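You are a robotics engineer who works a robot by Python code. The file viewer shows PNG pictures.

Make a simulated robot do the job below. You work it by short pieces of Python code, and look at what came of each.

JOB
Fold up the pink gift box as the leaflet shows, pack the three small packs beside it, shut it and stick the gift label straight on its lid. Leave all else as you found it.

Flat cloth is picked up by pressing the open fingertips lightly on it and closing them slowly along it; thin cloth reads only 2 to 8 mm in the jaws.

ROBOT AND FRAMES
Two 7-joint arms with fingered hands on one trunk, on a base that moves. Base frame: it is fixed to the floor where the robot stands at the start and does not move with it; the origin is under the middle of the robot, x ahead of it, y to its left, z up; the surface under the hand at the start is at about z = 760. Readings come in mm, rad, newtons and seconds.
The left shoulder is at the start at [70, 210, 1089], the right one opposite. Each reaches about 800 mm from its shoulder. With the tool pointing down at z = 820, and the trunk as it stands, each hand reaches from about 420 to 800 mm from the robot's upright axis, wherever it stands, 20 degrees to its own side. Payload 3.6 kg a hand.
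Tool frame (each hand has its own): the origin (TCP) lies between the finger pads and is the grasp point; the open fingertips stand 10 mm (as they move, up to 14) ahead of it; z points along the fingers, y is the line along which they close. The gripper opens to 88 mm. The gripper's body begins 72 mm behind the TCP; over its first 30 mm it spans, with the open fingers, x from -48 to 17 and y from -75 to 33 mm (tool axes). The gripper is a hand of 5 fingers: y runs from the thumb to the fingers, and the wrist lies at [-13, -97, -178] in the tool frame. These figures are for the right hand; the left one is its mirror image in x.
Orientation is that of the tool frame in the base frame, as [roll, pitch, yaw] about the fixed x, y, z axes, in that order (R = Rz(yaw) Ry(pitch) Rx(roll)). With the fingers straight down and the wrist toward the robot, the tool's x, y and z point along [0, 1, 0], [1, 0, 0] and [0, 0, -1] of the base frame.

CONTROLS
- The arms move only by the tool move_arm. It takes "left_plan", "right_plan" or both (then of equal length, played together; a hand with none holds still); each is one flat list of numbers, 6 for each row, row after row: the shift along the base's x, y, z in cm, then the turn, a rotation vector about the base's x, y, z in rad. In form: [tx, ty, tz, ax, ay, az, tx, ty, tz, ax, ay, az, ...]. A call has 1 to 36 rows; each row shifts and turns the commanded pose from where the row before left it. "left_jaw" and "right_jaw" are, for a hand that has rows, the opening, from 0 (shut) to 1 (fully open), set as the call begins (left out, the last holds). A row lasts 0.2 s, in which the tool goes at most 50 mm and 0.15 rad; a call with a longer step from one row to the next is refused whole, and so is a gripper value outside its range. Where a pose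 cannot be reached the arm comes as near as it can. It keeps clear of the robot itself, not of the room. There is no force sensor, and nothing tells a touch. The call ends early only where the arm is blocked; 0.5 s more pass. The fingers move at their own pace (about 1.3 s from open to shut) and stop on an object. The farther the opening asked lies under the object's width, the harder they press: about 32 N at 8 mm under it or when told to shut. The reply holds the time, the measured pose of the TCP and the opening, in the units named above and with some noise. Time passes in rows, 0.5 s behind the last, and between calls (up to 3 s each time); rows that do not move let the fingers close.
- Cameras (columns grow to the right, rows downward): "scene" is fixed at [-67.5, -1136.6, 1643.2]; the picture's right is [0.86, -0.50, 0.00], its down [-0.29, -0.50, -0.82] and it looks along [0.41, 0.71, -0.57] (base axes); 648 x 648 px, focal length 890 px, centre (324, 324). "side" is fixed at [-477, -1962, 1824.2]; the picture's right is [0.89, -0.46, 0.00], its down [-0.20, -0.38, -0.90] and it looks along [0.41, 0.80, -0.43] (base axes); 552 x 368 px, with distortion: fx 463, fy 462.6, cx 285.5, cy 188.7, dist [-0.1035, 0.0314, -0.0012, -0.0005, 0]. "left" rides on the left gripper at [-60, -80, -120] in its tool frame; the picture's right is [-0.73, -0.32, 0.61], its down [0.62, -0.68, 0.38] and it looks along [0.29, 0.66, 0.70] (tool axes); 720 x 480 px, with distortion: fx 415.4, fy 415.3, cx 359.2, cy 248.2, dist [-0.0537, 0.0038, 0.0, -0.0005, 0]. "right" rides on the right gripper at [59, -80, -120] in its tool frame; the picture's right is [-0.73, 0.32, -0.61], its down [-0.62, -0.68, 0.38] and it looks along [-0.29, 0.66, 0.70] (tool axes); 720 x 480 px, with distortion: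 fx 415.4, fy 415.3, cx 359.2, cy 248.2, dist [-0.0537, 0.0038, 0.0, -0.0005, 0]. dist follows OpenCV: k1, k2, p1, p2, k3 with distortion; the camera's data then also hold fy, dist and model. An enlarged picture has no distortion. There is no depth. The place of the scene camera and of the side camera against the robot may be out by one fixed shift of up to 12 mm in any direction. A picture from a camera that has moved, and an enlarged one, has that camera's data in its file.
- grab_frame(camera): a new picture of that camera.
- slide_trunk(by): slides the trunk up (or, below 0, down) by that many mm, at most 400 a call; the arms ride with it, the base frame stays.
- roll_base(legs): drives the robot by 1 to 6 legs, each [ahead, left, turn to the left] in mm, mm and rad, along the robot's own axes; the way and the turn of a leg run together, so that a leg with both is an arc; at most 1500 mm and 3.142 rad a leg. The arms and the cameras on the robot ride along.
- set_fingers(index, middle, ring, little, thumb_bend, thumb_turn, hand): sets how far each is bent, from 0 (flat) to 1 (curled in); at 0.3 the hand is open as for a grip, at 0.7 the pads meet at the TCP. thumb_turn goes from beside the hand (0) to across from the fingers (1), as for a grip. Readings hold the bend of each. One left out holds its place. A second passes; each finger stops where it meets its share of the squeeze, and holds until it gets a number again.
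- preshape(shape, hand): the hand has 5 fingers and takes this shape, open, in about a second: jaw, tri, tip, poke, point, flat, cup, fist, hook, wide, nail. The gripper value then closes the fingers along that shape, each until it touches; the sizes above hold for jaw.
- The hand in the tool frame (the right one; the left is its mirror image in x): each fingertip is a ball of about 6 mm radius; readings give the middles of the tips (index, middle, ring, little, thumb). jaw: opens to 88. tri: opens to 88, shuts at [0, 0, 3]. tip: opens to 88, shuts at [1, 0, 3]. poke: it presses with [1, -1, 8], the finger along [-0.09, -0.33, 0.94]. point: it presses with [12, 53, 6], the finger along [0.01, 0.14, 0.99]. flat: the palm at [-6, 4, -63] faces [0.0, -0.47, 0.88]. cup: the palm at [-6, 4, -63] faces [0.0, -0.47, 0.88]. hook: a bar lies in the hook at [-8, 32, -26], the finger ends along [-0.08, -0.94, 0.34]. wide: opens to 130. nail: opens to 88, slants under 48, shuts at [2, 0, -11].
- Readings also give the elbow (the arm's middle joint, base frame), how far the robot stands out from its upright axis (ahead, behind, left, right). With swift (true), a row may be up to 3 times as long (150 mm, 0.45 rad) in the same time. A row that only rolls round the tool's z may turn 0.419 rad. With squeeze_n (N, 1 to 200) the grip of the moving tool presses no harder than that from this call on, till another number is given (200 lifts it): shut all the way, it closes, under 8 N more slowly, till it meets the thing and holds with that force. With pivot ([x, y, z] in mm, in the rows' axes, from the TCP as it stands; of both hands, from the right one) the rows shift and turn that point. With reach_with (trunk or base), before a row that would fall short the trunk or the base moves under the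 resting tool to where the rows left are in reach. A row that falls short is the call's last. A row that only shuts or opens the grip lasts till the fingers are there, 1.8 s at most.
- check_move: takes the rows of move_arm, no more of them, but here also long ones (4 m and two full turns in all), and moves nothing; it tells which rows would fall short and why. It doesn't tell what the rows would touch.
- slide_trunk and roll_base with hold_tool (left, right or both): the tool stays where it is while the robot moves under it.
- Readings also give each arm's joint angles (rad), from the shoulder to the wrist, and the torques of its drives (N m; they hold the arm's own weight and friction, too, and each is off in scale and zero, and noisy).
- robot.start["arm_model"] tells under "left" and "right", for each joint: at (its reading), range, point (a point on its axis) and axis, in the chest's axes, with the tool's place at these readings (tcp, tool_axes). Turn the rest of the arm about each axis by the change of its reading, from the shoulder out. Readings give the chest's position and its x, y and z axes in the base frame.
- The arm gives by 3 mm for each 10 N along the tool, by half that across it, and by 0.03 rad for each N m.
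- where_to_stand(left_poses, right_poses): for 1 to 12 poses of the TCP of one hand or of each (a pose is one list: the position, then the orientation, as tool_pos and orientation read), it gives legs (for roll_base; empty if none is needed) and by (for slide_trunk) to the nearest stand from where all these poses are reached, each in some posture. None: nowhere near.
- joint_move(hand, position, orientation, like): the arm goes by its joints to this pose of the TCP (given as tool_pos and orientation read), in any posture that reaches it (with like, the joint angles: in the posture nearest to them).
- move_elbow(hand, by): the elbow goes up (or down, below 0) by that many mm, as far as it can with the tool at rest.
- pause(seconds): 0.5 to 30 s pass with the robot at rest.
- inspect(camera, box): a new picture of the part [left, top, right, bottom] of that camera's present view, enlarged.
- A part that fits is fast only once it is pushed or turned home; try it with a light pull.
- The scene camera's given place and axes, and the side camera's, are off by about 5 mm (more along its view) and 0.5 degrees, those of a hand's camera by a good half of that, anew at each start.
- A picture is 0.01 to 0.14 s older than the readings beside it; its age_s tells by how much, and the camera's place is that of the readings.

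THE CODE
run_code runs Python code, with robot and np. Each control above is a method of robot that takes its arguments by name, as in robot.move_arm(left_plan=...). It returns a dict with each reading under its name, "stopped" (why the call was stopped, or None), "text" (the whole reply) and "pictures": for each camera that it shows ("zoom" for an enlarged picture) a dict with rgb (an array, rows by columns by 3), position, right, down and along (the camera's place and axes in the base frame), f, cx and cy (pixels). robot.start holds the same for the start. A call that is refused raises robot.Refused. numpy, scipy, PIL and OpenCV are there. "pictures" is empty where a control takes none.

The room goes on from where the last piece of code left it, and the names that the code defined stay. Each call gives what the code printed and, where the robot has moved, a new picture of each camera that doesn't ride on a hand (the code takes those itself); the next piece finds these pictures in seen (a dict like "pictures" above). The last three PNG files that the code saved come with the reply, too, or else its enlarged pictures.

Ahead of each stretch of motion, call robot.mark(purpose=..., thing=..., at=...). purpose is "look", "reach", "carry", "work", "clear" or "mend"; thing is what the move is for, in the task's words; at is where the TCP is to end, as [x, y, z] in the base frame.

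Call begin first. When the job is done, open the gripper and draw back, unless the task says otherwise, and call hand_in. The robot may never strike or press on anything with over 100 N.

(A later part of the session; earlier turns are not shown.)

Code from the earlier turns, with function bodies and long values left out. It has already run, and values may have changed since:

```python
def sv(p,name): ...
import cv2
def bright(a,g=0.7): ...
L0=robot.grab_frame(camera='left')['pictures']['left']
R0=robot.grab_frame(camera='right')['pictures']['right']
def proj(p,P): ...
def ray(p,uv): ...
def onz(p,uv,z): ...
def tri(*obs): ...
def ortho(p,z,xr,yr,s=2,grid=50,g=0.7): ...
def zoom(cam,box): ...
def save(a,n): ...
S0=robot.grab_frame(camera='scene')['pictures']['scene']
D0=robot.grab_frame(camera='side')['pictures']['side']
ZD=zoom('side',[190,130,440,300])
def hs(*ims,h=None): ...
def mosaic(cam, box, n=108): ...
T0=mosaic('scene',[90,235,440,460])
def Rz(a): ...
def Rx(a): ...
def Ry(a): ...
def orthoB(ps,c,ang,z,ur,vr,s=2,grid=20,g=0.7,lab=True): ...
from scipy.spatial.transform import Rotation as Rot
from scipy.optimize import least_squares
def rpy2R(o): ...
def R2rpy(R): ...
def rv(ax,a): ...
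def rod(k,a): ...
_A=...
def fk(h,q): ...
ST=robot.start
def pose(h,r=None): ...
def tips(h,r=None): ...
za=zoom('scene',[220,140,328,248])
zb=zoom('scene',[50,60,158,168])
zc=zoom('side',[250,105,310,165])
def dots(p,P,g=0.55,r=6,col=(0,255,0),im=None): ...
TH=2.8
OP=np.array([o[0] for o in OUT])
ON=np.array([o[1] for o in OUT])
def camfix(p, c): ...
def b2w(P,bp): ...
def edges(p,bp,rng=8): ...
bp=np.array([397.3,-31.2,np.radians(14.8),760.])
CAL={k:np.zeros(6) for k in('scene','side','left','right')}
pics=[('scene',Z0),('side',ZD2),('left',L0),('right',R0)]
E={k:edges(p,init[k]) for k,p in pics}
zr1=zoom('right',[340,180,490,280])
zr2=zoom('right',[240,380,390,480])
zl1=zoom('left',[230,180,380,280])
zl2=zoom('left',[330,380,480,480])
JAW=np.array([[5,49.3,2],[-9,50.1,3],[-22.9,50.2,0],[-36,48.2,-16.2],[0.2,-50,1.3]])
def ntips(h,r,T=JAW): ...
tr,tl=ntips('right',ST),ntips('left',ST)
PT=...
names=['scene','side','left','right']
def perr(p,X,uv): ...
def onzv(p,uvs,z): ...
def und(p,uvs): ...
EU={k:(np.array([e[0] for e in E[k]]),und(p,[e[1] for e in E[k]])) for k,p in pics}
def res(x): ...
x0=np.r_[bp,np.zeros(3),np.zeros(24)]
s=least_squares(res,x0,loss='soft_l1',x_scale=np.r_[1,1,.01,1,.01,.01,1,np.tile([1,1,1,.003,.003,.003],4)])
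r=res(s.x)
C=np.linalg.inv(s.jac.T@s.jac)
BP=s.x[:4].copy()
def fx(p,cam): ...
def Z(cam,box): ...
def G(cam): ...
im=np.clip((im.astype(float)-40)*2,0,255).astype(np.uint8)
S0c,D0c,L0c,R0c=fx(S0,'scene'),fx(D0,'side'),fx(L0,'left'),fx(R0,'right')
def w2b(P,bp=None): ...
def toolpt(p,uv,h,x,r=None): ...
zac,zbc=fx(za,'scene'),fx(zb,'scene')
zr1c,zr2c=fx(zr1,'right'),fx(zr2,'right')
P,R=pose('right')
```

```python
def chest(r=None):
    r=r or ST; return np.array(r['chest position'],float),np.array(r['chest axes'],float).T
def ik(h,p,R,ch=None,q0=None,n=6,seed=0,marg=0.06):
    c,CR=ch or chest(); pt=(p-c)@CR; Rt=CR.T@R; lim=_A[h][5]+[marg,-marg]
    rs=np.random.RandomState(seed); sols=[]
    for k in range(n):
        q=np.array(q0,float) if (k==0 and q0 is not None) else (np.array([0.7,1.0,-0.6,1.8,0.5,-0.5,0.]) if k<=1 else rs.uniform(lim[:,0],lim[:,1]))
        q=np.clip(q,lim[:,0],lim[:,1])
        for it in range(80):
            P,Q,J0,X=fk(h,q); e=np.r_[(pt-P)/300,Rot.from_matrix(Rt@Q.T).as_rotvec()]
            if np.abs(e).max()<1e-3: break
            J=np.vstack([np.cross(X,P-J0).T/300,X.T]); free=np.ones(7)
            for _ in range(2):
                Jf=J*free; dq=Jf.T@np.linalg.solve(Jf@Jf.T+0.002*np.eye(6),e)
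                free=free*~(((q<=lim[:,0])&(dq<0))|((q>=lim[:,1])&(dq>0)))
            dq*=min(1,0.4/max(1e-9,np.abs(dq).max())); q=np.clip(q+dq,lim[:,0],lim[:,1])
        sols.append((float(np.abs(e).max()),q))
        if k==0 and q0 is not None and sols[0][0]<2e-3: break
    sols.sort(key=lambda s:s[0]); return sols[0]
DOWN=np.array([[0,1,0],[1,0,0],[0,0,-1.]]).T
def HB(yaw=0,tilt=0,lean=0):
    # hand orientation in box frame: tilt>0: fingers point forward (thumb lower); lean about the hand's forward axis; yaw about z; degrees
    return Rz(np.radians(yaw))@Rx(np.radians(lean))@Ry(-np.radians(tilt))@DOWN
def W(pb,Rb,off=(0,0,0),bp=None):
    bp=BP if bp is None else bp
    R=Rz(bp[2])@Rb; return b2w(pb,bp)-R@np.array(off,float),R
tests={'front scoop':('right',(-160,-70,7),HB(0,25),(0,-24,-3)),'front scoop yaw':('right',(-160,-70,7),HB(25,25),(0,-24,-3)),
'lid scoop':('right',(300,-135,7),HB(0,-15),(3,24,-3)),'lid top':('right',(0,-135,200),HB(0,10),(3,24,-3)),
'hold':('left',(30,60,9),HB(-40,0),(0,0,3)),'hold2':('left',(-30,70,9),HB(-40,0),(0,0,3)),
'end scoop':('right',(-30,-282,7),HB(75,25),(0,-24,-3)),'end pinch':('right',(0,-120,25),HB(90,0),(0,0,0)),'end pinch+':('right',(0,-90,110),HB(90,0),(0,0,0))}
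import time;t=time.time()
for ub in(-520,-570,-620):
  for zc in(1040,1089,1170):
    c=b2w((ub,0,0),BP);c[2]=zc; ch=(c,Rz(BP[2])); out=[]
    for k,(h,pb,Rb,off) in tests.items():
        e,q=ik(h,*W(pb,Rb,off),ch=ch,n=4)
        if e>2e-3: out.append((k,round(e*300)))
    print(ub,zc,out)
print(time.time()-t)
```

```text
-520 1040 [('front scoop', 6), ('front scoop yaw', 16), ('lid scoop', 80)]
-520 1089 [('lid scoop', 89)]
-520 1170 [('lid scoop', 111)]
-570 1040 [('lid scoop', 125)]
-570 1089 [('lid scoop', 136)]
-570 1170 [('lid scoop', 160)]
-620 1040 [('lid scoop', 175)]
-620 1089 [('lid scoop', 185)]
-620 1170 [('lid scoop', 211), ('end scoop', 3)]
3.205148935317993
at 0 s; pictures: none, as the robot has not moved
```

```python
CMD={h:pose(h) for h in('left','right')}
LOG=[]
def upd(r,sync=()):
    global ST
    ST=r; LOG.append({k:v for k,v in r.items() if k not in('pictures','text')})
    if r.get('stopped'): print('STOPPED',r['stopped'])
    for h in sync: CMD[h]=pose(h)
    return r
def interp(a,b,t):
    return a[0]+(b[0]-a[0])*t, Rot.from_rotvec(Rot.from_matrix(b[1]@a[1].T).as_rotvec()*t).as_matrix()@a[1]
def dens(start,way,step=40,ang=0.13):
    out=[];a=start
    for b in way:
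        st=b[2] if len(b)>2 else step
        n=max(1,int(np.ceil(max(np.linalg.norm(b[0]-a[0])/st,Rot.from_matrix(b[1]@a[1].T).magnitude()/ang)-1e-6)))
        out+=[interp(a,b,(i+1)/n) for i in range(n)]; a=b[:2]
    return out
def rows(start,ps):
    r=[];a=start
    for b in ps:
        r+=list((b[0]-a[0])/10)+list(Rot.from_matrix(b[1]@a[1].T).as_rotvec()); a=b
    return [round(float(x),5) for x in r]
def stretch(start,ps,n):
    if len(ps)==n: return ps
    al=[start]+ps; out=[]
    for i in range(1,n+1):
        s=i*len(ps)/n; k=min(int(s),len(ps)-1); out.append(interp(al[k],al[k+1],s-k))
    return out
def mkplan(left=None,right=None,step=40,ang=0.13,pad=True):
    P={h:dens(CMD[h],w,step,ang) for h,w in(('left',left),('right',right)) if w is not None}
    n=max(len(v) for v in P.values())
    return {h:(stretch(CMD[h],v,n) if pad is True else v+[v[-1]]*(n-len(v))) for h,v in P.items()}
def run(P,**kw):
    n=len(next(iter(P.values())))
    for i in range(0,n,36):
        a={h+'_plan':rows(CMD[h],v[i:i+36]) for h,v in P.items()}
        r=upd(robot.move_arm(**a,**kw))
        for h,v in P.items(): CMD[h]=v[i:i+36][-1]
        kw={k:v for k,v in kw.items() if not k.endswith('jaw')}
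        if r.get('stopped'): print(r['text']); break
    stat(P.keys()); return r
def go(left=None,right=None,step=40,ang=0.13,pad=True,**kw): return run(mkplan(left,right,step,ang,pad),**kw)
def stat(hs_=('left','right')):
    for h in hs_:
        p,R=pose(h); print(h,'t',ST['t'],'box',w2b(p).round(1),'err',((p-CMD[h][0])@Rz(BP[2])).round(1),'rot',round(float(Rot.from_matrix(R@CMD[h][1].T).magnitude()),3),'w',ST[h+'_grip_width'],'bend',ST[h+'_bend'],'q',ST[h+'_joint angles'])
def chk(P):
    a={h+'_plan':rows(CMD[h],v[:36]) for h,v in P.items()}; print(robot.check_move(**a)['text'])
robot.mark(purpose='reach',thing='lid of the pink gift box',at=[float(v) for v in b2w((285,-135,10),BP)])
r=upd(robot.preshape(shape='nail',hand='right')); print(r['text'])
save(hs(dots(Z('scene',[220,140,328,248]),tips('right')),dots(G('right'),tips('right'))),'a.png')
```

```text
t: 0.9
left_tool_pos: [375.3, 344.0, 1001.3]
left_orientation: [-3.139, 0.002, 1.572]
left_grip_width: 87.6
left_shape: jaw
left_bend: [0.3, 0.3, 0.3, 0.3, 0.3, 0.97]
left_fingertips: [[-5.2, 49.8, 1.8], [9.0, 50.1, 3.6], [22.7, 49.9, 0.3], [36.4, 48.5, -16.2], [-0.1, -49.9, 1.4]]
left_joint angles: [0.716, 1.95, -0.496, 2.407, 1.531, -1.014, 0.738]
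left_joint torques: [3.35, 7.49, 5.32, -2.17, -0.24, 0.36, 0.01]
left_elbow: [24.8, 500.5, 1182.4]
right_tool_pos: [455.5, -72.7, 1034.2]
right_orientation: [-3.141, 0.0, 1.572]
right_grip_width: 88.0
right_shape: nail
right_bend: [0.31, 0.9, 0.92, 0.93, 0.33, 0.97]
right_fingertips: [[0.4, 49.5, 1.4], [-8.6, -3.3, -36.6], [-21.0, -6.6, -42.4], [-31.4, -7.2, -46.7], [0.5, -50.2, 1.5]]
right_joint angles: [2.548, 0.496, -2.196, 2.15, 1.576, -1.031, 1.56]
right_joint torques: [7.49, -1.15, 3.59, -3.43, -0.43, -0.01, -0.04]
right_elbow: [239.1, -333.7, 1312.0]
trunk travel left (down, up): [-625.0, 315.0]
robot x, y, heading: [-2.6, -0.2, -0.004]
stands out: [512.0, 267.0, 577.0, 407.0]
chest position: [1.9, 0.5, 1088.6]
chest axes: [[1.0, 0.0, -0.0016], [0.0, 1.0, -0.0009], [0.0016, 0.0009, 1.0]]
at 1 s; pictures: scene, side, a.png
```

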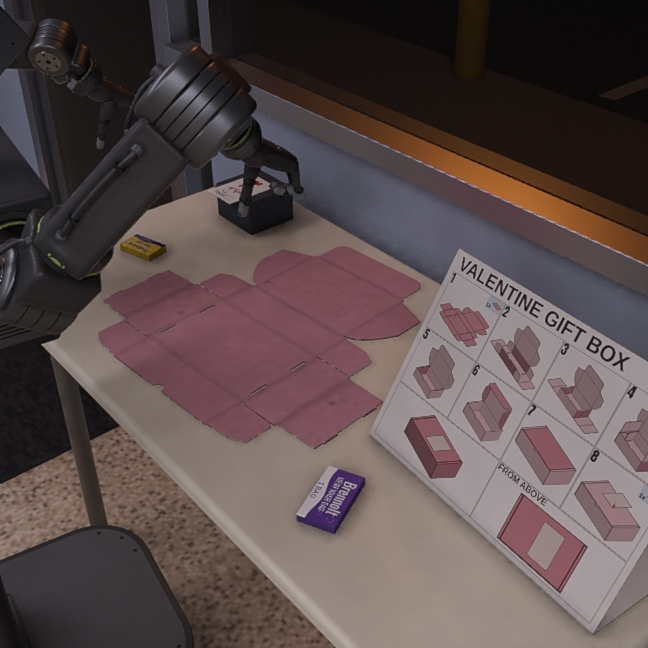

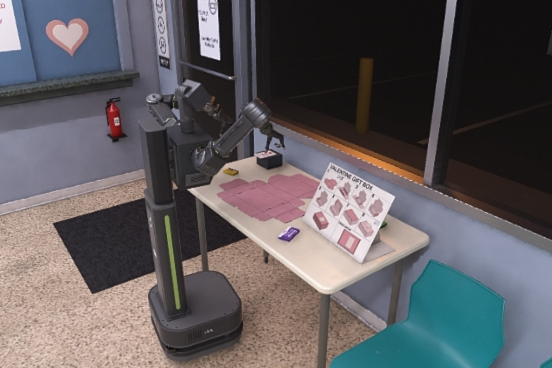

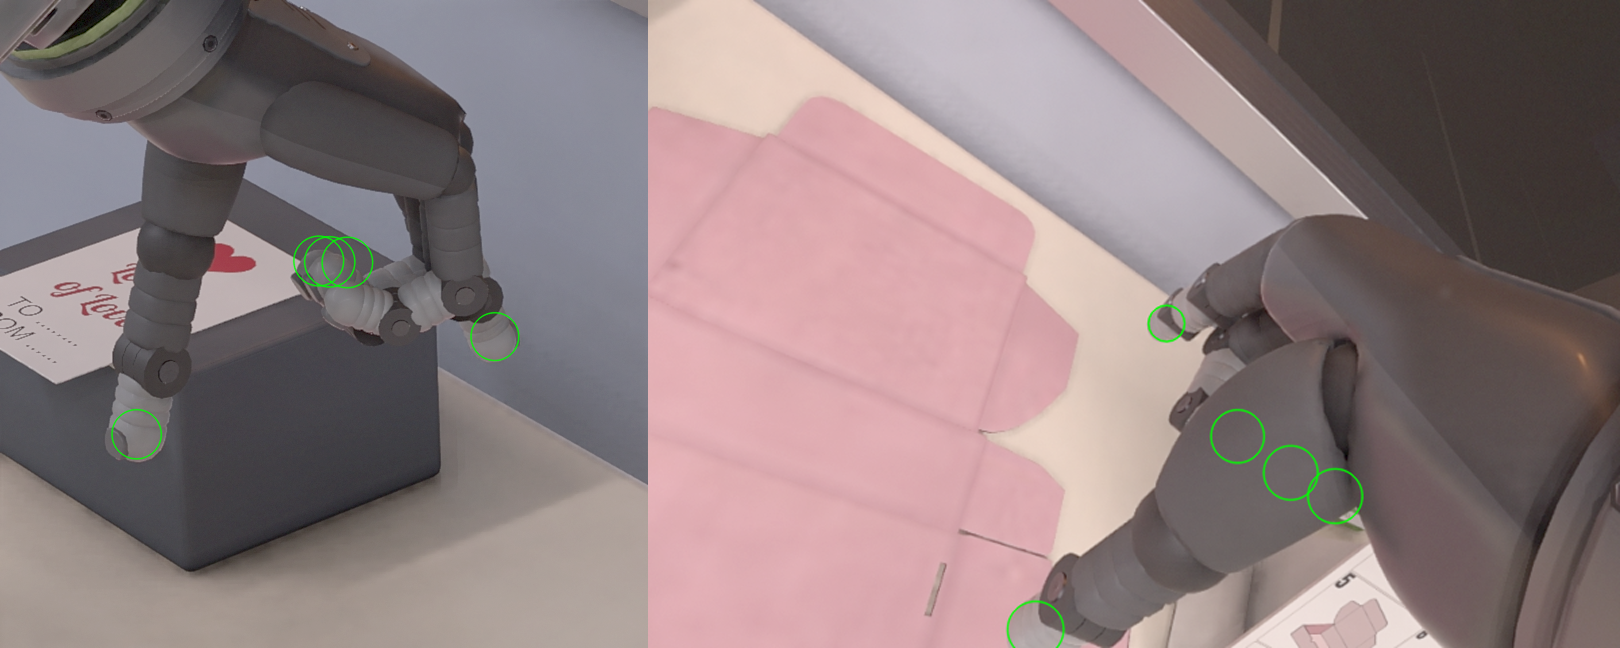

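```python
MCP=np.array([(8,24,-58),(-7,28,-60),(-22,25,-60),(-36,19,-60),(3,-24,-75.)])
LEN=[(31,22,13),(36,25,14),(34,24,13),(26,18,12),(34,29,17)]
def chain(i,tip):
    m=MCP[i]; d=tip-m; D=np.linalg.norm(d); L=LEN[i]; sg=1 if i<4 else -1
    def pts(b):
        a=np.array([0,b,1.7*b if i<4 else 2.2*b]); return np.vstack([[0,0],np.cumsum(np.c_[np.cos(a),np.sin(a)]*np.array(L)[:,None],0)])
    lo,hi=0,1.7 if i<4 else 1.2
    for _ in range(18):
        b=(lo+hi)/2
        if np.linalg.norm(pts(b)[-1])>D: lo=b
        else: hi=b
    P=pts(b); e=P[-1]/np.linalg.norm(P[-1]); P=np.c_[P@e,P@np.array([-e[1],e[0]])]*D/np.linalg.norm(P[-1])
    e1=d/D; e2=np.cross([1,0,0],e1)*sg; e2/=np.linalg.norm(e2)
    return m+P[:,:1]*e1+P[:,1:]*e2
def handsph(h,T):
    T=np.array(T,float)*([1,1,1] if h=='right' else [-1,1,1]); S=[];N=[]
    def seg(a,b,r0,r1,n,name):
        for t in np.linspace(0,1,n): S.append(np.r_[np.array(a)+(np.array(b,float)-a)*t,r0+(r1-r0)*t]);N.append(name)
    for i,nm in enumerate(['idx','mid','ring','lit','th']):
        c=chain(i,T[i]); rr=(8,7.5,7,6) if i<4 else (14,9,8,6)
        for k in range(3): seg(c[k],c[k+1],rr[k],rr[k+1],5,nm+str(k))
    for x in(-34,-20,-6,6): seg((x,-40,-94),(x,22,-64),14,12,7,'palm')
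    seg((-13,-52,-110),(-13,-70,-138),33,33,3,'flange'); seg((-13,-70,-138),(-13,-97,-178),35,52,3,'wrist')
    seg((59,-86,-127),(59,-86,-127),25,25,1,'cam')
    S=np.array(S)
    if h=='left': S[:,0]*=-1
    return S,N
def place(S,p,R): return np.c_[S[:,:3]@R.T+p,S[:,3]]
# box model: panels as polygons in flat coordinates, hinge tree
def mir(P): return [(a,-b) for a,b in P]
PAN={'base':(None,None,[(-79,-122.5),(79,-122.5),(79,122.5),(-79,122.5)]),
'front':('base',((-79,0),(0,1)),[(-79,-119.5),(-152,-119.5),(-152,119.5),(-79,119.5)]),
'back':('base',((79,0),(0,-1)),[(79,-119.5),(152,-119.5),(152,119.5),(79,119.5)]),
'lid':('back',((152,0),(0,-1)),[(152,-112),(307,-112),(307,112),(152,112)]),
'tuck':('lid',((307,0),(0,-1)),[(307,-107),(352,-107),(368,-100),(374,-84),(374,84),(368,100),(352,107),(307,107)])}
for s_,sg in(('L',1),('R',-1)):
    f=(lambda P:P) if sg==1 else mir
    PAN['earF'+s_]=('front',((0,119.5*sg),(sg,0)),f([(-82,119.5),(-82,191),(-86,195),(-134,195),(-146,170),(-149.5,119.5)]))
    PAN['earB'+s_]=('back',((0,119.5*sg),(sg,0)),f([(82,119.5),(82,191),(86,195),(134,195),(146,170),(149.5,119.5)]))
    PAN['flap'+s_]=('lid',((0,111.5*sg),(sg,0)),f([(154,111.5),(157,124),(170,144),(192,161),(221,175.5),(278,175.5),(300,111.5)]))
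    PAN['out'+s_]=('base',((0,122.5*sg),(sg,0)),f([(-80.5,122.5),(-80.5,196),(80.5,196),(80.5,122.5)]))
    PAN['strip'+s_]=('out'+s_,((0,196*sg),(sg,0)),f([(-76.5,196),(-76.5,203),(76.5,203),(76.5,196)]))
    PAN['in'+s_]=('strip'+s_,((0,203*sg),(sg,0)),f([(-76.5,203),(-73.5,273.5),(73.5,273.5),(76.5,203)]))
ANG={k:0. for k in PAN}
def ptf(A):
    T={}
    for k,(par,hg,poly) in PAN.items():
        if par is None: T[k]=(np.eye(3),np.zeros(3)); continue
        o=np.array([*hg[0],TH/2]); Rk=rod(np.array([*hg[1],0.]),np.radians(A.get(k,0))); Rp,tp=T[par]
        T[k]=(Rp@Rk,Rp@(o-Rk@o)+tp)
    return T
def onpan(k,uvw,A):
    R,t=ptf(A)[k]; return R@(np.array(uvw,float)+[0,0,TH/2])+t
def polydist(P,poly):
    Q=np.array(poly,float); a=Q; b=np.roll(Q,-1,0); d=b-a; w=P[:,None,:2]-a
    t=np.clip((w*d).sum(-1)/(d*d).sum(-1),0,1); e=np.linalg.norm(w-t[...,None]*d,axis=-1).min(1)
    cr=d[:,0]*w[...,1]-d[:,1]*w[...,0]; ins=(cr>=0).all(1)|(cr<=0).all(1); e[ins]=0
    return np.hypot(e,P[:,2])
LF=np.array([(471,-322,761),(509,-738,761),(664,-716,1019),(627,-300,1019.)])
def lfdist(P):
    e1=LF[1]-LF[0];L1=np.linalg.norm(e1);e1=e1/L1;e2=LF[3]-LF[0];e2=e2-e1*(e2@e1);L2=np.linalg.norm(e2);e2/=L2
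    Q=(P-LF[0])@np.array([e1,e2,np.cross(e1,e2)]).T; return polydist(Q,[(0,0),(L1,0),(L1,L2),(0,L2)])-3
def clear(h,pz,T,A,lim=10,other=None,bp=None):
    S,N=handsph(h,T); S=place(S,*pz); B=w2b(S[:,:3],bp); out={}
    def add(k,d):
        i=int(np.argmin(d))
        if d[i]<lim: out[k]=(N[i],round(float(d[i]),1))
    for k,(R,t) in ptf(A).items(): add(k,polydist((B-t)@R-[0,0,TH/2],PAN[k][2])-S[:,3]-TH/2)
    add('table',B[:,2]-S[:,3]); add('leaflet',lfdist(S[:,:3])-S[:,3]-15)
    if other is not None:
        O=place(handsph(other[0],other[2])[0],*other[1]); add('hand',(np.linalg.norm(S[:,None,:3]-O[None,:,:3],axis=-1)-S[:,3:]-O[:,3]).min(1)-10)
    return out
def drawbox(p,A,im=None,bp=None,col=(0,255,0),g=0.6,only=None,w=0):
    bp=BP if bp is None else bp
    im=np.ascontiguousarray(bright(p['rgb'],g)) if im is None else im
    for k,(R,t) in ptf(A).items():
        if only and k not in only: continue
        Q=np.array(PAN[k][2],float); Q=np.vstack([np.linspace(a,b,6) for a,b in zip(Q,np.roll(Q,-1,0))]); P=b2w(np.c_[Q,np.full(len(Q),TH/2+w)]@R.T+t,bp)
        ok=((P-p['position'])@p['along'])>20; uv=proj(p,P)-.5; ok&=np.abs(uv-[p['cx'],p['cy']]).max(1)<(1.3*p['f'] if p.get('dist') is not None else 1e4)
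        for i in range(len(P)-1):
            if ok[i] and ok[i+1]: cv2.line(im,tuple((uv[i]*8).astype(int)),tuple((uv[i+1]*8).astype(int)),col,1,cv2.LINE_AA,3)
    return im
def drawhand(p,h,im=None,pz=None,T=None,g=0.6):
    S=place(handsph(h,ST[h+'_fingertips'] if T is None else T)[0],*(pz or pose(h)))
    for s in S: im=dots(p,s[:3],r=s[3],im=im,col=(255,255,0),g=g)
    return im
save(hs(drawhand(Z('scene',[200,110,328,238]),'right'),drawhand(Z('scene',[10,10,160,160]),'left')),'a.png')
JL=JAW*[-1,1,1]
NAILR=np.array(ST['right_fingertips']); NAIL40=NAILR.copy(); NAIL40[0]=(1,26,-3); NAIL40[4]=(1,-26,-3)
for yaw,lean,u,v in [(-90,-20,-45,0),(-75,-15,-35,0),(-60,-10,-25,0),(-45,0,-20,0)]:
  for sgn in (1,-1):
    pz=W((u,v,TH+6),HB(yaw,0,lean*sgn),(0,0,2)); e,q=ik('left',*pz,q0=ST['left_joint angles'])
    print(yaw,lean*sgn,'wrist',w2b(pz[0]+pz[1]@[13,-97,-178]).round(),round(e*300,1),q.round(2),[clear('left',pz,JL,{'back':a},lim=8) for a in (120,130)])
```

```text
-90 -20 wrist [ 29.  97. 173.] 0.0 [ 0.65  0.47 -1.01  1.96  1.24 -1.25 -0.07] [{'base': ('ring2', -6.0), 'lid': ('flange', -33.2), 'flapL': ('wrist', -8.4), 'table': ('ring2', -3.2)}, {'base': ('ring2', -6.0), 'lid': ('flange', -21.1), 'tuck': ('cam', 1.8), 'flapL': ('cam', 0.3), 'table': ('ring2', -3.2)}]
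-90 20 wrist [-94.  97. 182.] 0.3 [ 0.58  0.47 -1.22  2.3   0.37 -1.34  0.03] [{'base': ('idx2', -1.7), 'tuck': ('wrist', 6.2), 'table': ('idx2', 1.1)}, {'base': ('idx2', -1.7), 'lid': ('wrist', -25.9), 'tuck': ('wrist', -36.9), 'flapL': ('wrist', -17.0), 'table': ('idx2', 1.1)}]
-75 -15 wrist [ -3. 109. 179.] 0.0 [ 0.6   0.51 -1.02  2.09  0.94 -1.22  0.23] [{'base': ('ring2', -4.0), 'lid': ('wrist', -37.9), 'tuck': ('wrist', -15.8), 'flapL': ('wrist', -35.3), 'table': ('ring2', -1.2)}, {'base': ('ring2', -4.0), 'back': ('palm', 1.2), 'lid': ('flange', -29.2), 'tuck': ('cam', 3.7), 'flapL': ('wrist', -3.3), 'table': ('ring2', -1.2)}]
-75 15 wrist [-93.  85. 186.] 0.0 [ 0.91  0.48 -1.52  2.27  0.38 -1.35  0.58] [{'base': ('idx2', -1.3), 'lid': ('wrist', 6.0), 'tuck': ('wrist', 3.2), 'table': ('idx2', 1.5)}, {'base': ('idx2', -1.3), 'lid': ('wrist', -26.1), 'tuck': ('wrist', -40.3), 'flapL': ('wrist', -10.5), 'table': ('idx2', 1.5)}]
-60 -10 wrist [-35. 106. 184.] 0.0 [ 0.58  0.5  -1.06  2.18  0.63 -1.29  0.56] [{'base': ('mid2', -2.5), 'back': ('palm', 4.5), 'lid': ('wrist', -45.6), 'tuck': ('wrist', -38.4), 'flapL': ('wrist', -43.9), 'table': ('mid2', 0.3)}, {'base': ('mid2', -2.5), 'back': ('lit0', -5.4), 'lid': ('flange', -31.4), 'tuck': ('wrist', -20.3), 'flapL': ('wrist', -23.2), 'table': ('mid2', 0.3)}]
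-60 10 wrist [-89.  75. 188.] 0.0 [ 1.2   0.43 -1.76  2.23  0.44 -1.34  1.08] [{'base': ('idx2', -0.9), 'lid': ('wrist', 2.1), 'tuck': ('wrist', -1.0), 'table': ('idx2', 1.9)}, {'base': ('idx2', -0.9), 'back': ('lit1', 2.6), 'lid': ('wrist', -30.6), 'tuck': ('wrist', -44.5), 'flapL': ('wrist', -4.8), 'table': ('idx2', 1.9)}]
-45 0 wrist [-79.  78. 189.] 0.0 [ 1.23  0.46 -1.77  2.22  0.47 -1.33  1.38] [{'base': ('mid2', -1.0), 'back': ('lit0', 3.4), 'lid': ('wrist', -7.9), 'tuck': ('wrist', -9.9), 'flapL': ('wrist', 5.3), 'table': ('mid2', 1.8)}, {'base': ('mid2', -1.0), 'back': ('lit0', -8.9), 'lid': ('wrist', -38.5), 'tuck': ('wrist', -52.5), 'flapL': ('wrist', -11.8), 'table': ('mid2', 1.8)}]
-45 0 wrist [-79.  78. 189.] 0.0 [ 1.23  0.46 -1.77  2.22  0.47 -1.33  1.38] [{'base': ('mid2', -1.0), 'back': ('lit0', 3.4), 'lid': ('wrist', -7.9), 'tuck': ('wrist', -9.9), 'flapL': ('wrist', 5.3), 'table': ('mid2', 1.8)}, {'base': ('mid2', -1.0), 'back': ('lit0', -8.9), 'lid': ('wrist', -38.5), 'tuck': ('wrist', -52.5), 'flapL': ('wrist', -11.8), 'table': ('mid2', 1.8)}]
at 1 s; pictures: a.png
```

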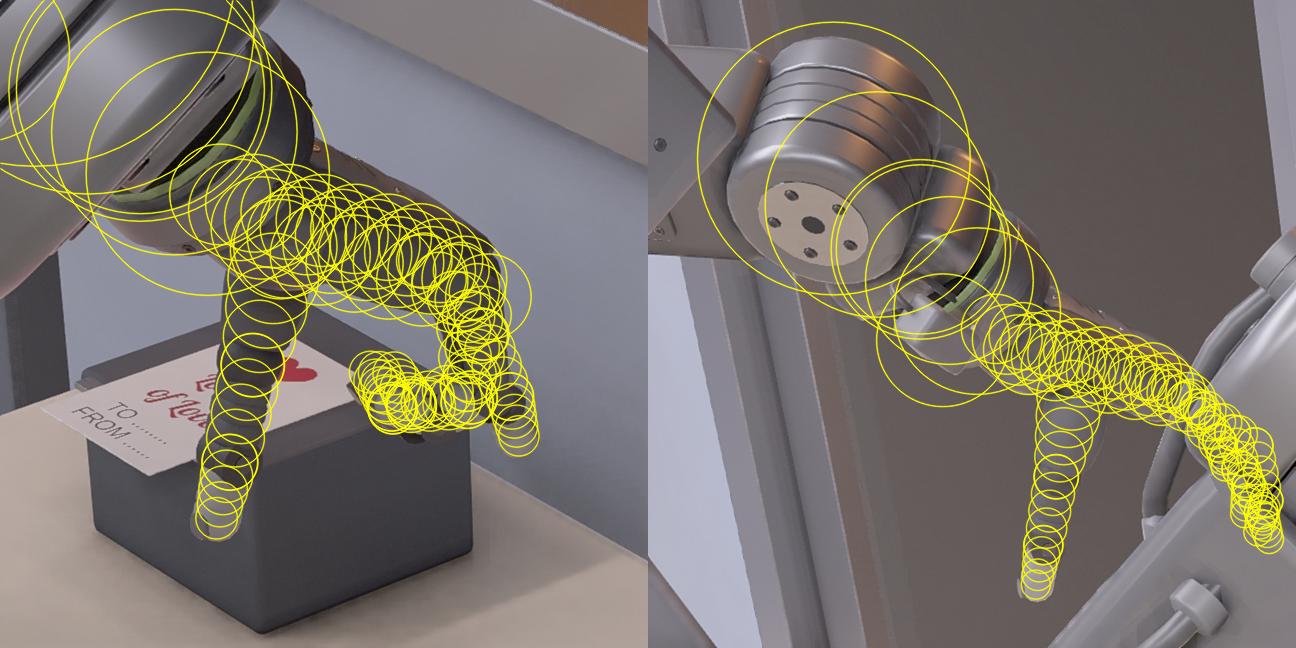

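```python
RH=HB(-75,0,20)
hold=lambda z,u=-45,v=0:W((u,v,TH+6+z),RH,(-2.5,0,1.7))
RS=HB(-19,-12,0)
nrm=np.array([np.cos(np.radians(-19)),np.sin(np.radians(-19)),0]); E0=np.array([292,-135,0.])
pre=W(E0+nrm*20+[0,0,32],RS,NAIL40[0])
P=mkplan(left=[W((-10,150,130),HB(-45,0,10)),hold(20)],right=[W(E0+[-30,0,130],RS,NAIL40[0]),pre],step=45)
print(len(P['left'])); chk(P)
print(ik('right',*W(E0+nrm*12+[0,0,4],RS,NAIL40[0]),q0=ST['right_joint angles']))
for a,b in zip(P['left'][::2],P['right'][::2]): print(clear('right',b,NAIL40,{},lim=20,other=('left',a,JL)))
```

```text
11
left hand would fall short: row 2, 3, 4, 5, 6, 7, 8, 9, 10, 11 (row 2: joint 4 at its end (1 is at the shoulder); short by 39.0 mm and 0.087 rad; another posture of the arm reaches the last pose; with reach_with the robot looks for a place from which the rows are in reach)
left fingertips at the last pose, as now bent (base frame): [[368.0, -79.0, 789.0], [381.0, -73.0, 793.0], [391.0, -67.0, 801.0], [396.0, -62.0, 820.0], [324.0, 10.0, 792.0]]
right fingertips at the last pose, as now bent (base frame): [[747.0, -88.0, 783.0], [703.0, -92.0, 831.0], [701.0, -105.0, 838.0], [699.0, -115.0, 844.0], [651.0, -80.0, 805.0]]
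(0.0007019980586388404, array([ 1.522,  0.011, -2.237,  0.57 ,  1.83 , -0.831,  0.712]))
{}
{}
{}
{}
{}
{}
at 1 s; pictures: scene, side
```

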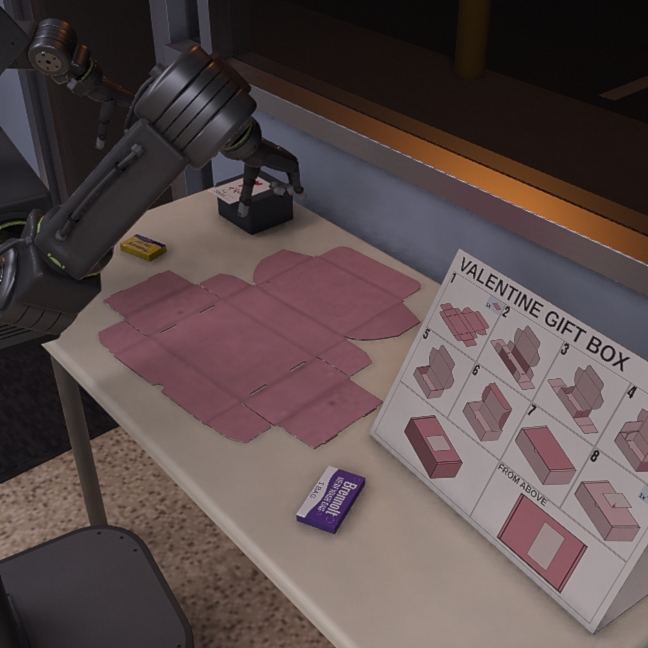

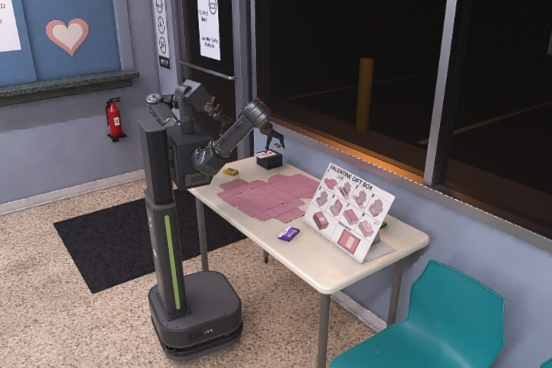

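```python
def chk(P):
    a={h+'_plan':rows(CMD[h],v[:36]) for h,v in P.items()}; t=robot.check_move(**a)['text']
    t='\n'.join(l for l in t.split('\n') if 'fingertips' not in l); print(t); return 'fall short' not in t
P=mkplan(left=[W((85,200,140),HB(-35,0,0)),W((20,60,70),HB(-60,0,10)),hold(20)],right=[W(E0+[-30,0,130],RS,NAIL40[0]),pre],step=45)
print(len(P['left'])); ok=chk(P)
for a,b in zip(P['left'][::2],P['right'][::2]): print(clear('right',b,NAIL40,{},lim=20,other=('left',a,JL)))
```

```text
12
every row is in reach
{}
{}
{}
{}
{}
{}
at 1 s; pictures: scene, side
```

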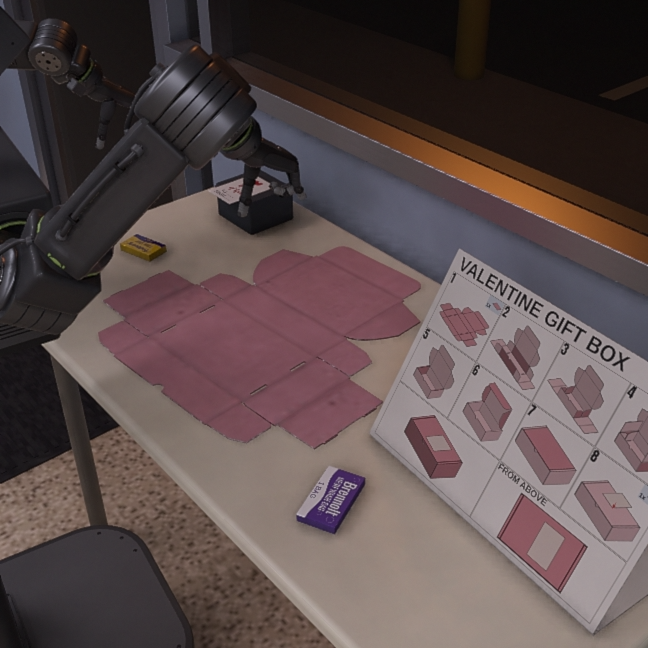

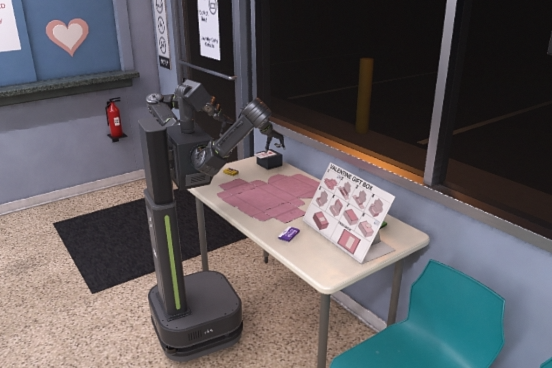

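```python
def mark(purpose,thing,pz): robot.mark(purpose=purpose,thing=thing,at=[round(float(v),1) for v in pz[0]])
mark('reach','back wall and lid of the pink gift box',pre)
r=run(P,right_jaw=0.42)
print(ST['right_fingertips'],w2b(tips('right')),w2b(tips('left')),ST['left_joint torques'],ST['right_joint torques'],ST['chest position'])
def around(cam,X,n=108):
    p=fx(robot.start['pictures'][cam],cam) if cam in('scene','side') else G(cam)
    u=proj(p,X); H,Wd=p['rgb'].shape[:2]; w=n; h=n*H/Wd
    l=int(np.clip(u[0]-w/2,0,Wd-w)); t=int(np.clip(u[1]-h/2,0,H-h)); return Z(cam,[l,t,l+w,t+int(round(h))])
a=around('scene',tips('right')[0]+[-20,0,15]); b=around('scene',tips('left')[[0,4]].mean(0))
save(hs(dots(a,tips('right'),im=drawbox(a,ANG)),dots(b,tips('left'),im=drawbox(b,ANG))),'a.png')
gl,gr=G('left'),G('right')
save(hs(dots(gl,tips('right'),im=drawbox(gl,ANG,g=.9)),drawbox(gr,ANG,g=.9)),'b.png')
```

```text
left t 4.8 box [-42.4   0.1  31.2] err [ 0.9 -0.4 -0.1] rot 0.003 w 87.7 bend [0.3, 0.3, 0.3, 0.3, 0.3, 0.97] q [1.428, 0.346, -1.962, 2.33, 0.414, -1.312, 1.059]
right t 4.8 box [ 284.3 -134.6   36.5] err [-1.7 -0.6  2. ] rot 0.003 w 36.5 bend [0.62, 0.93, 0.95, 0.96, 0.42, 1.0] q [1.541, 0.056, -2.065, 0.607, 1.674, -0.918, 0.723]
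[[1.3, 23.9, -10.1], [-7.3, -3.3, -40.3], [-21.5, -5.8, -46.1], [-31.7, -6.8, -52.7], [0.9, -25.4, -10.9]] [[ 308.808 -141.69    41.298]
 [ 286.893 -143.225   76.557]
 [ 281.108 -156.251   82.754]
 [ 278.173 -166.028   89.416]
 [ 263.283 -126.404   52.482]] [[-33.696 -49.142  27.764]
 [-20.139 -45.827  30.957]
 [ -8.861 -42.595  38.766]
 [ -2.282 -39.358  58.969]
 [-54.928  48.385  29.744]] [10.77, -0.36, 5.61, 1.98, -0.45, -0.07, 0.04] [15.69, -0.22, 2.37, -1.96, -0.2, 0.21, -0.04] [4.7, 0.3, 1090.3]
at 5 s; pictures: scene, side, a.png, b.png
```

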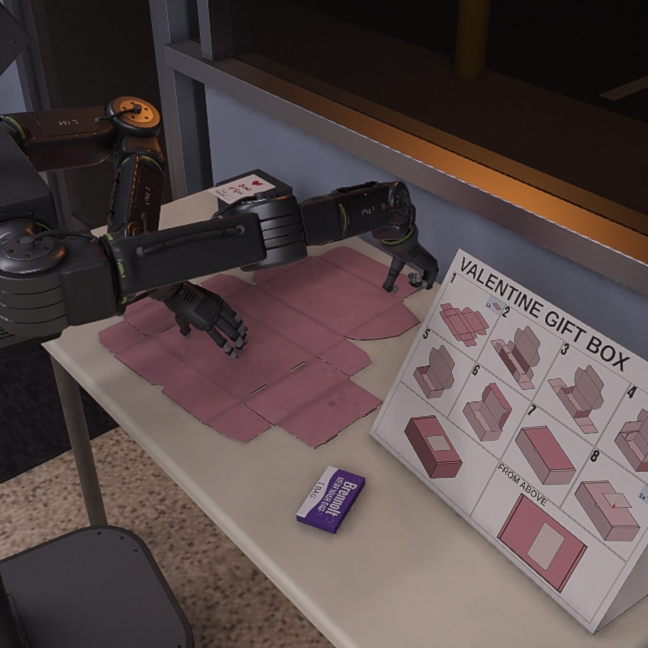

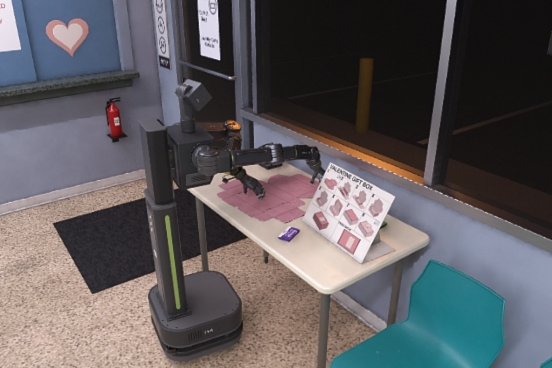

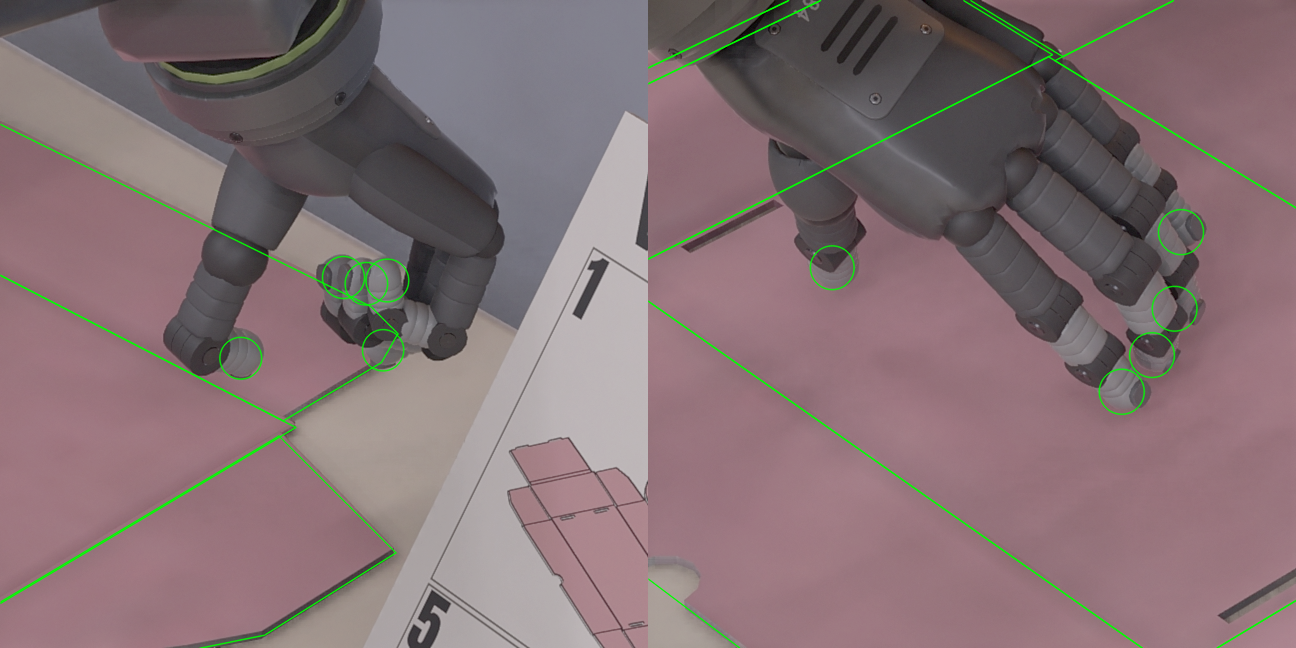

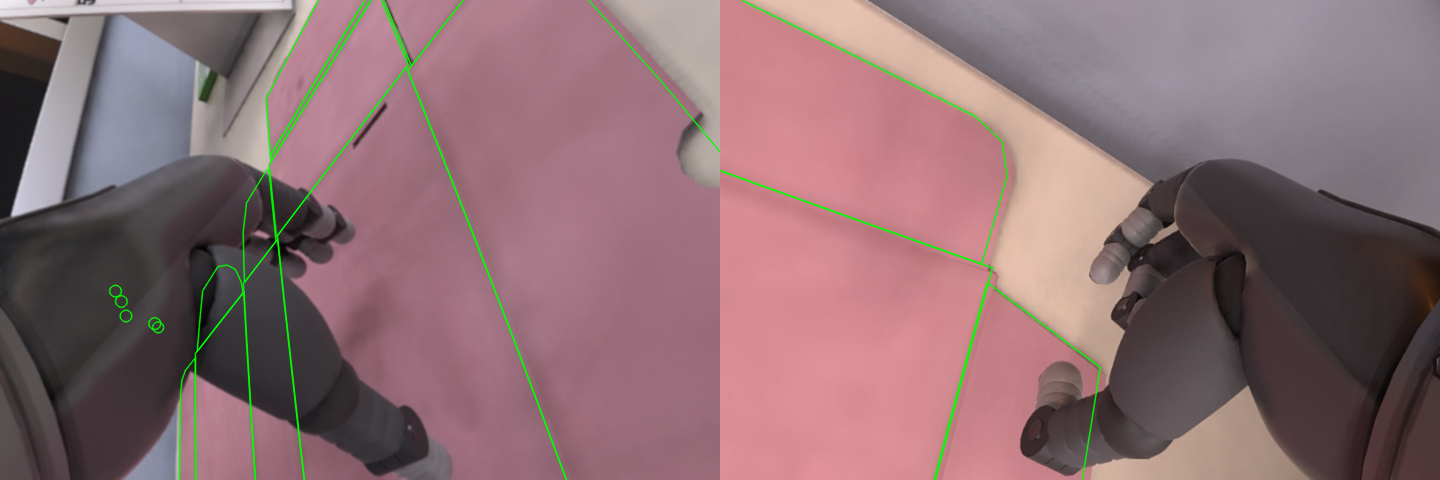

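```python
a=around('scene',tips('right')[0]+[-8,0,8],54); b=Z('right',[340,190,490,290+20]); c=Z('right',[280,340,430,460])
save(hs(dots(a,tips('right'),g=.5),dots(b,tips('right'))),'a.png'); save(hs(dots(c,tips('right')),bright(Z('left',[150,0,300,130])['rgb'])),'b.png')
za2,zb2,zc2=a,b,c
for i in range(5): print(chain(i,np.array(ST['right_fingertips'][i])).round(1).tolist())
```

```text
[[8.0, 24.0, -58.0], [4.8, 44.5, -35.0], [2.0, 36.0, -14.9], [1.3, 23.9, -10.1]]
[[-7.0, 28.0, -60.0], [-7.2, 25.9, -24.1], [-7.3, 1.0, -27.0], [-7.3, -3.3, -40.3]]
[[-22.0, 25.0, -60.0], [-21.7, 18.9, -26.6], [-21.4, -4.2, -33.2], [-21.5, -5.8, -46.1]]
[[-36.0, 19.0, -60.0], [-33.8, 11.7, -35.1], [-31.4, -5.2, -40.8], [-31.7, -6.8, -52.7]]
[[3.0, -24.0, -75.0], [2.1, -44.3, -47.7], [1.2, -40.3, -19.0], [0.9, -25.4, -10.9]]
at 5 s; pictures: a.png, b.png
```

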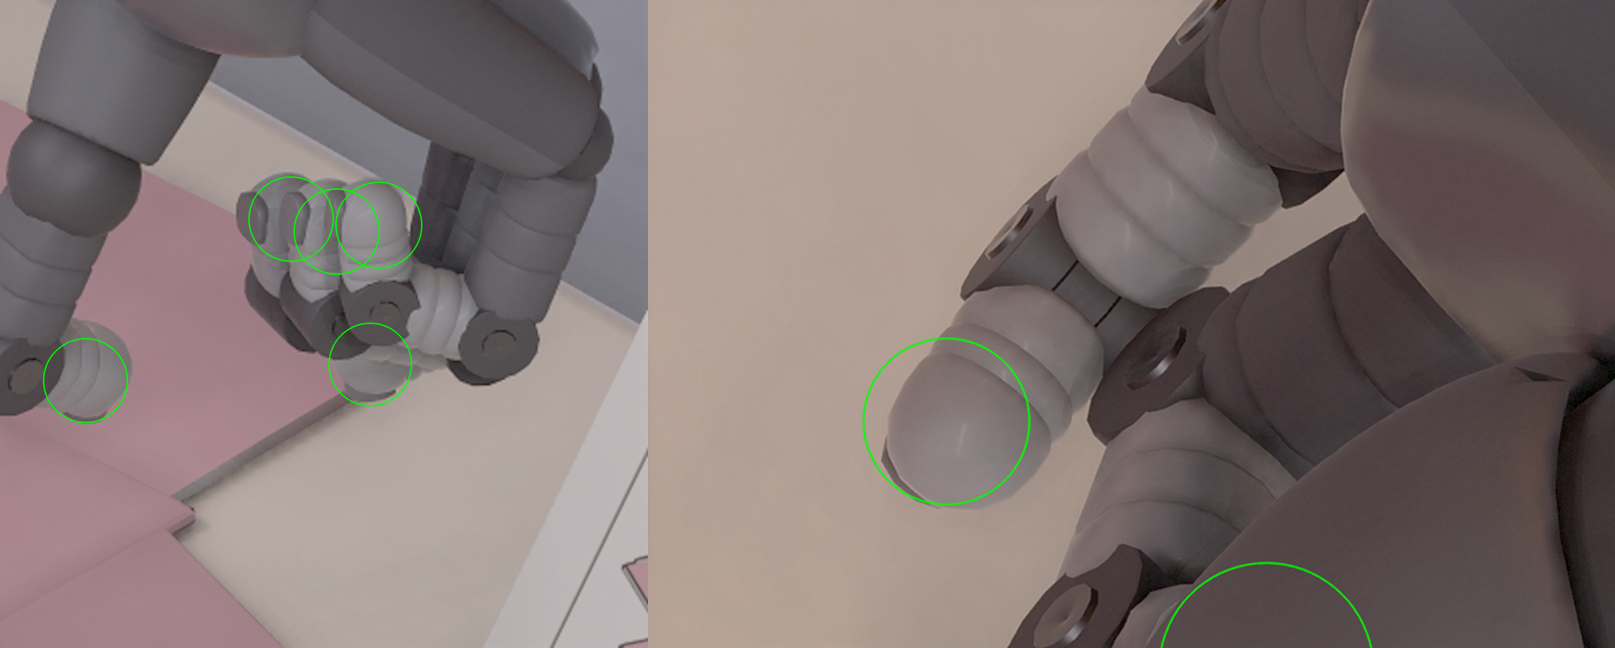

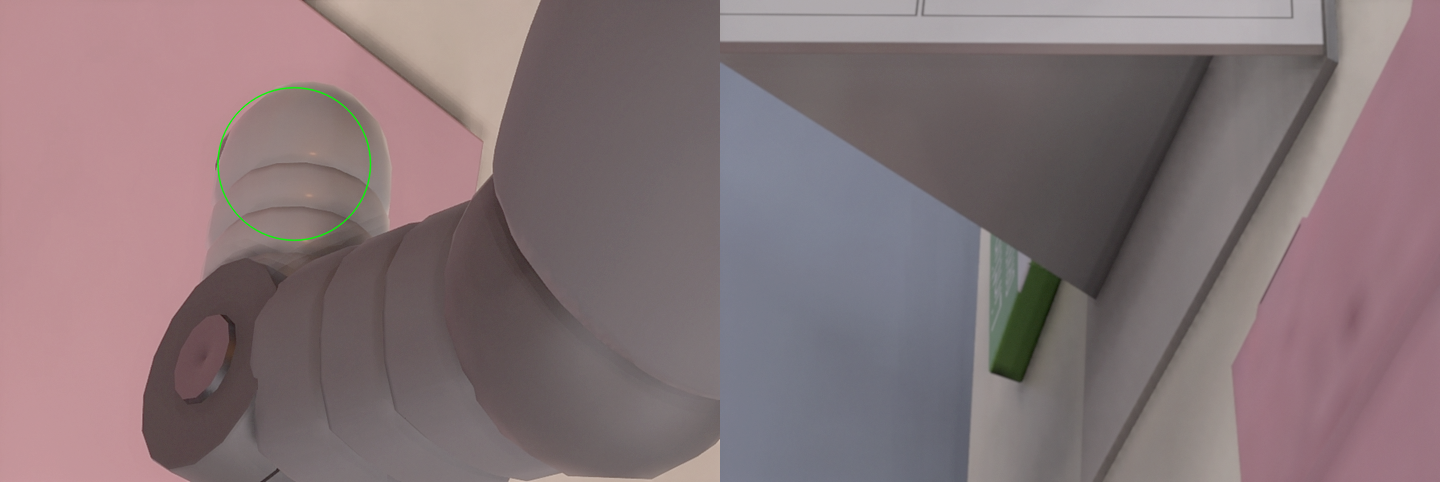

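```python
IDX=np.array([1.3,23.9,-10.1]); NAILS=np.array(ST['right_fingertips'])
def errb(h): return (pose(h)[0]-CMD[h][0])@Rz(BP[2])
eR=np.array([-1.5,-0.5,1.8]); 
tq0={h:np.array(ST[h+'_joint torques']) for h in('left','right')}
tgt=W(E0+nrm*11+[0,0,5.8]-eR,RS,IDX)
mark('reach','edge of the lid of the pink gift box',tgt)
r=go(left=[hold(4),hold(-2.5)+(4,)],right=[W(E0+nrm*13+[0,0,13]-eR,RS,IDX),tgt+(4,)],step=20)
print(w2b(tips('right'))[[0,4]],w2b(tips('left'))[[0,1,4]])
def force(h,t0):
    q=ST[h+'_joint angles']; P,Q,J0,X=fk(h,q); J=np.cross(X,P-J0)/1000; dt=np.array(ST[h+'_joint torques'])-t0
    F=-np.linalg.lstsq(J,dt,rcond=None)[0]; return ((chest()[1]@F)@Rz(BP[2])).round(1),dt.round(2)
for h in tq0: print(h,force(h,tq0[h]))
a=around('scene',tips('right')[0]+[-8,0,8],54); b=Z('right',[290,190,470,340]); 
save(hs(dots(a,tips('right'),g=.5),drawbox(b,ANG)),'a.png')
```

```text
left t 6.0 box [-44.   -0.4   9.3] err [-0.7 -0.8  0.5] rot 0.006 w 87.8 bend [0.3, 0.3, 0.3, 0.3, 0.3, 0.97] q [1.375, 0.34, -1.997, 2.295, 0.344, -1.299, 1.065]
right t 6.0 box [ 280.2 -131.7    0.2] err [ 0.8 -0.7  1.1] rot 0.002 w 36.6 bend [0.62, 0.93, 0.95, 0.96, 0.42, 1.0] q [1.471, 0.042, -2.065, 0.578, 1.639, -0.871, 0.737]
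[[ 304.964 -139.668    5.237]
 [ 259.128 -123.52    16.136]] [[-34.114 -49.592   6.65 ]
 [-21.664 -46.244   9.255]
 [-56.509  47.941   7.658]]
left (array([-0.2,  1.6,  5.2]), array([-1.09, -0.18, -1.4 , -0.66,  0.17,  0.2 ,  0.02]))
right (array([ 0.5, -0.2,  1.6]), array([-1.1 , -0.05, -0.47,  0.58,  0.  , -0.04,  0.01]))
at 6 s; pictures: scene, side, a.png
```

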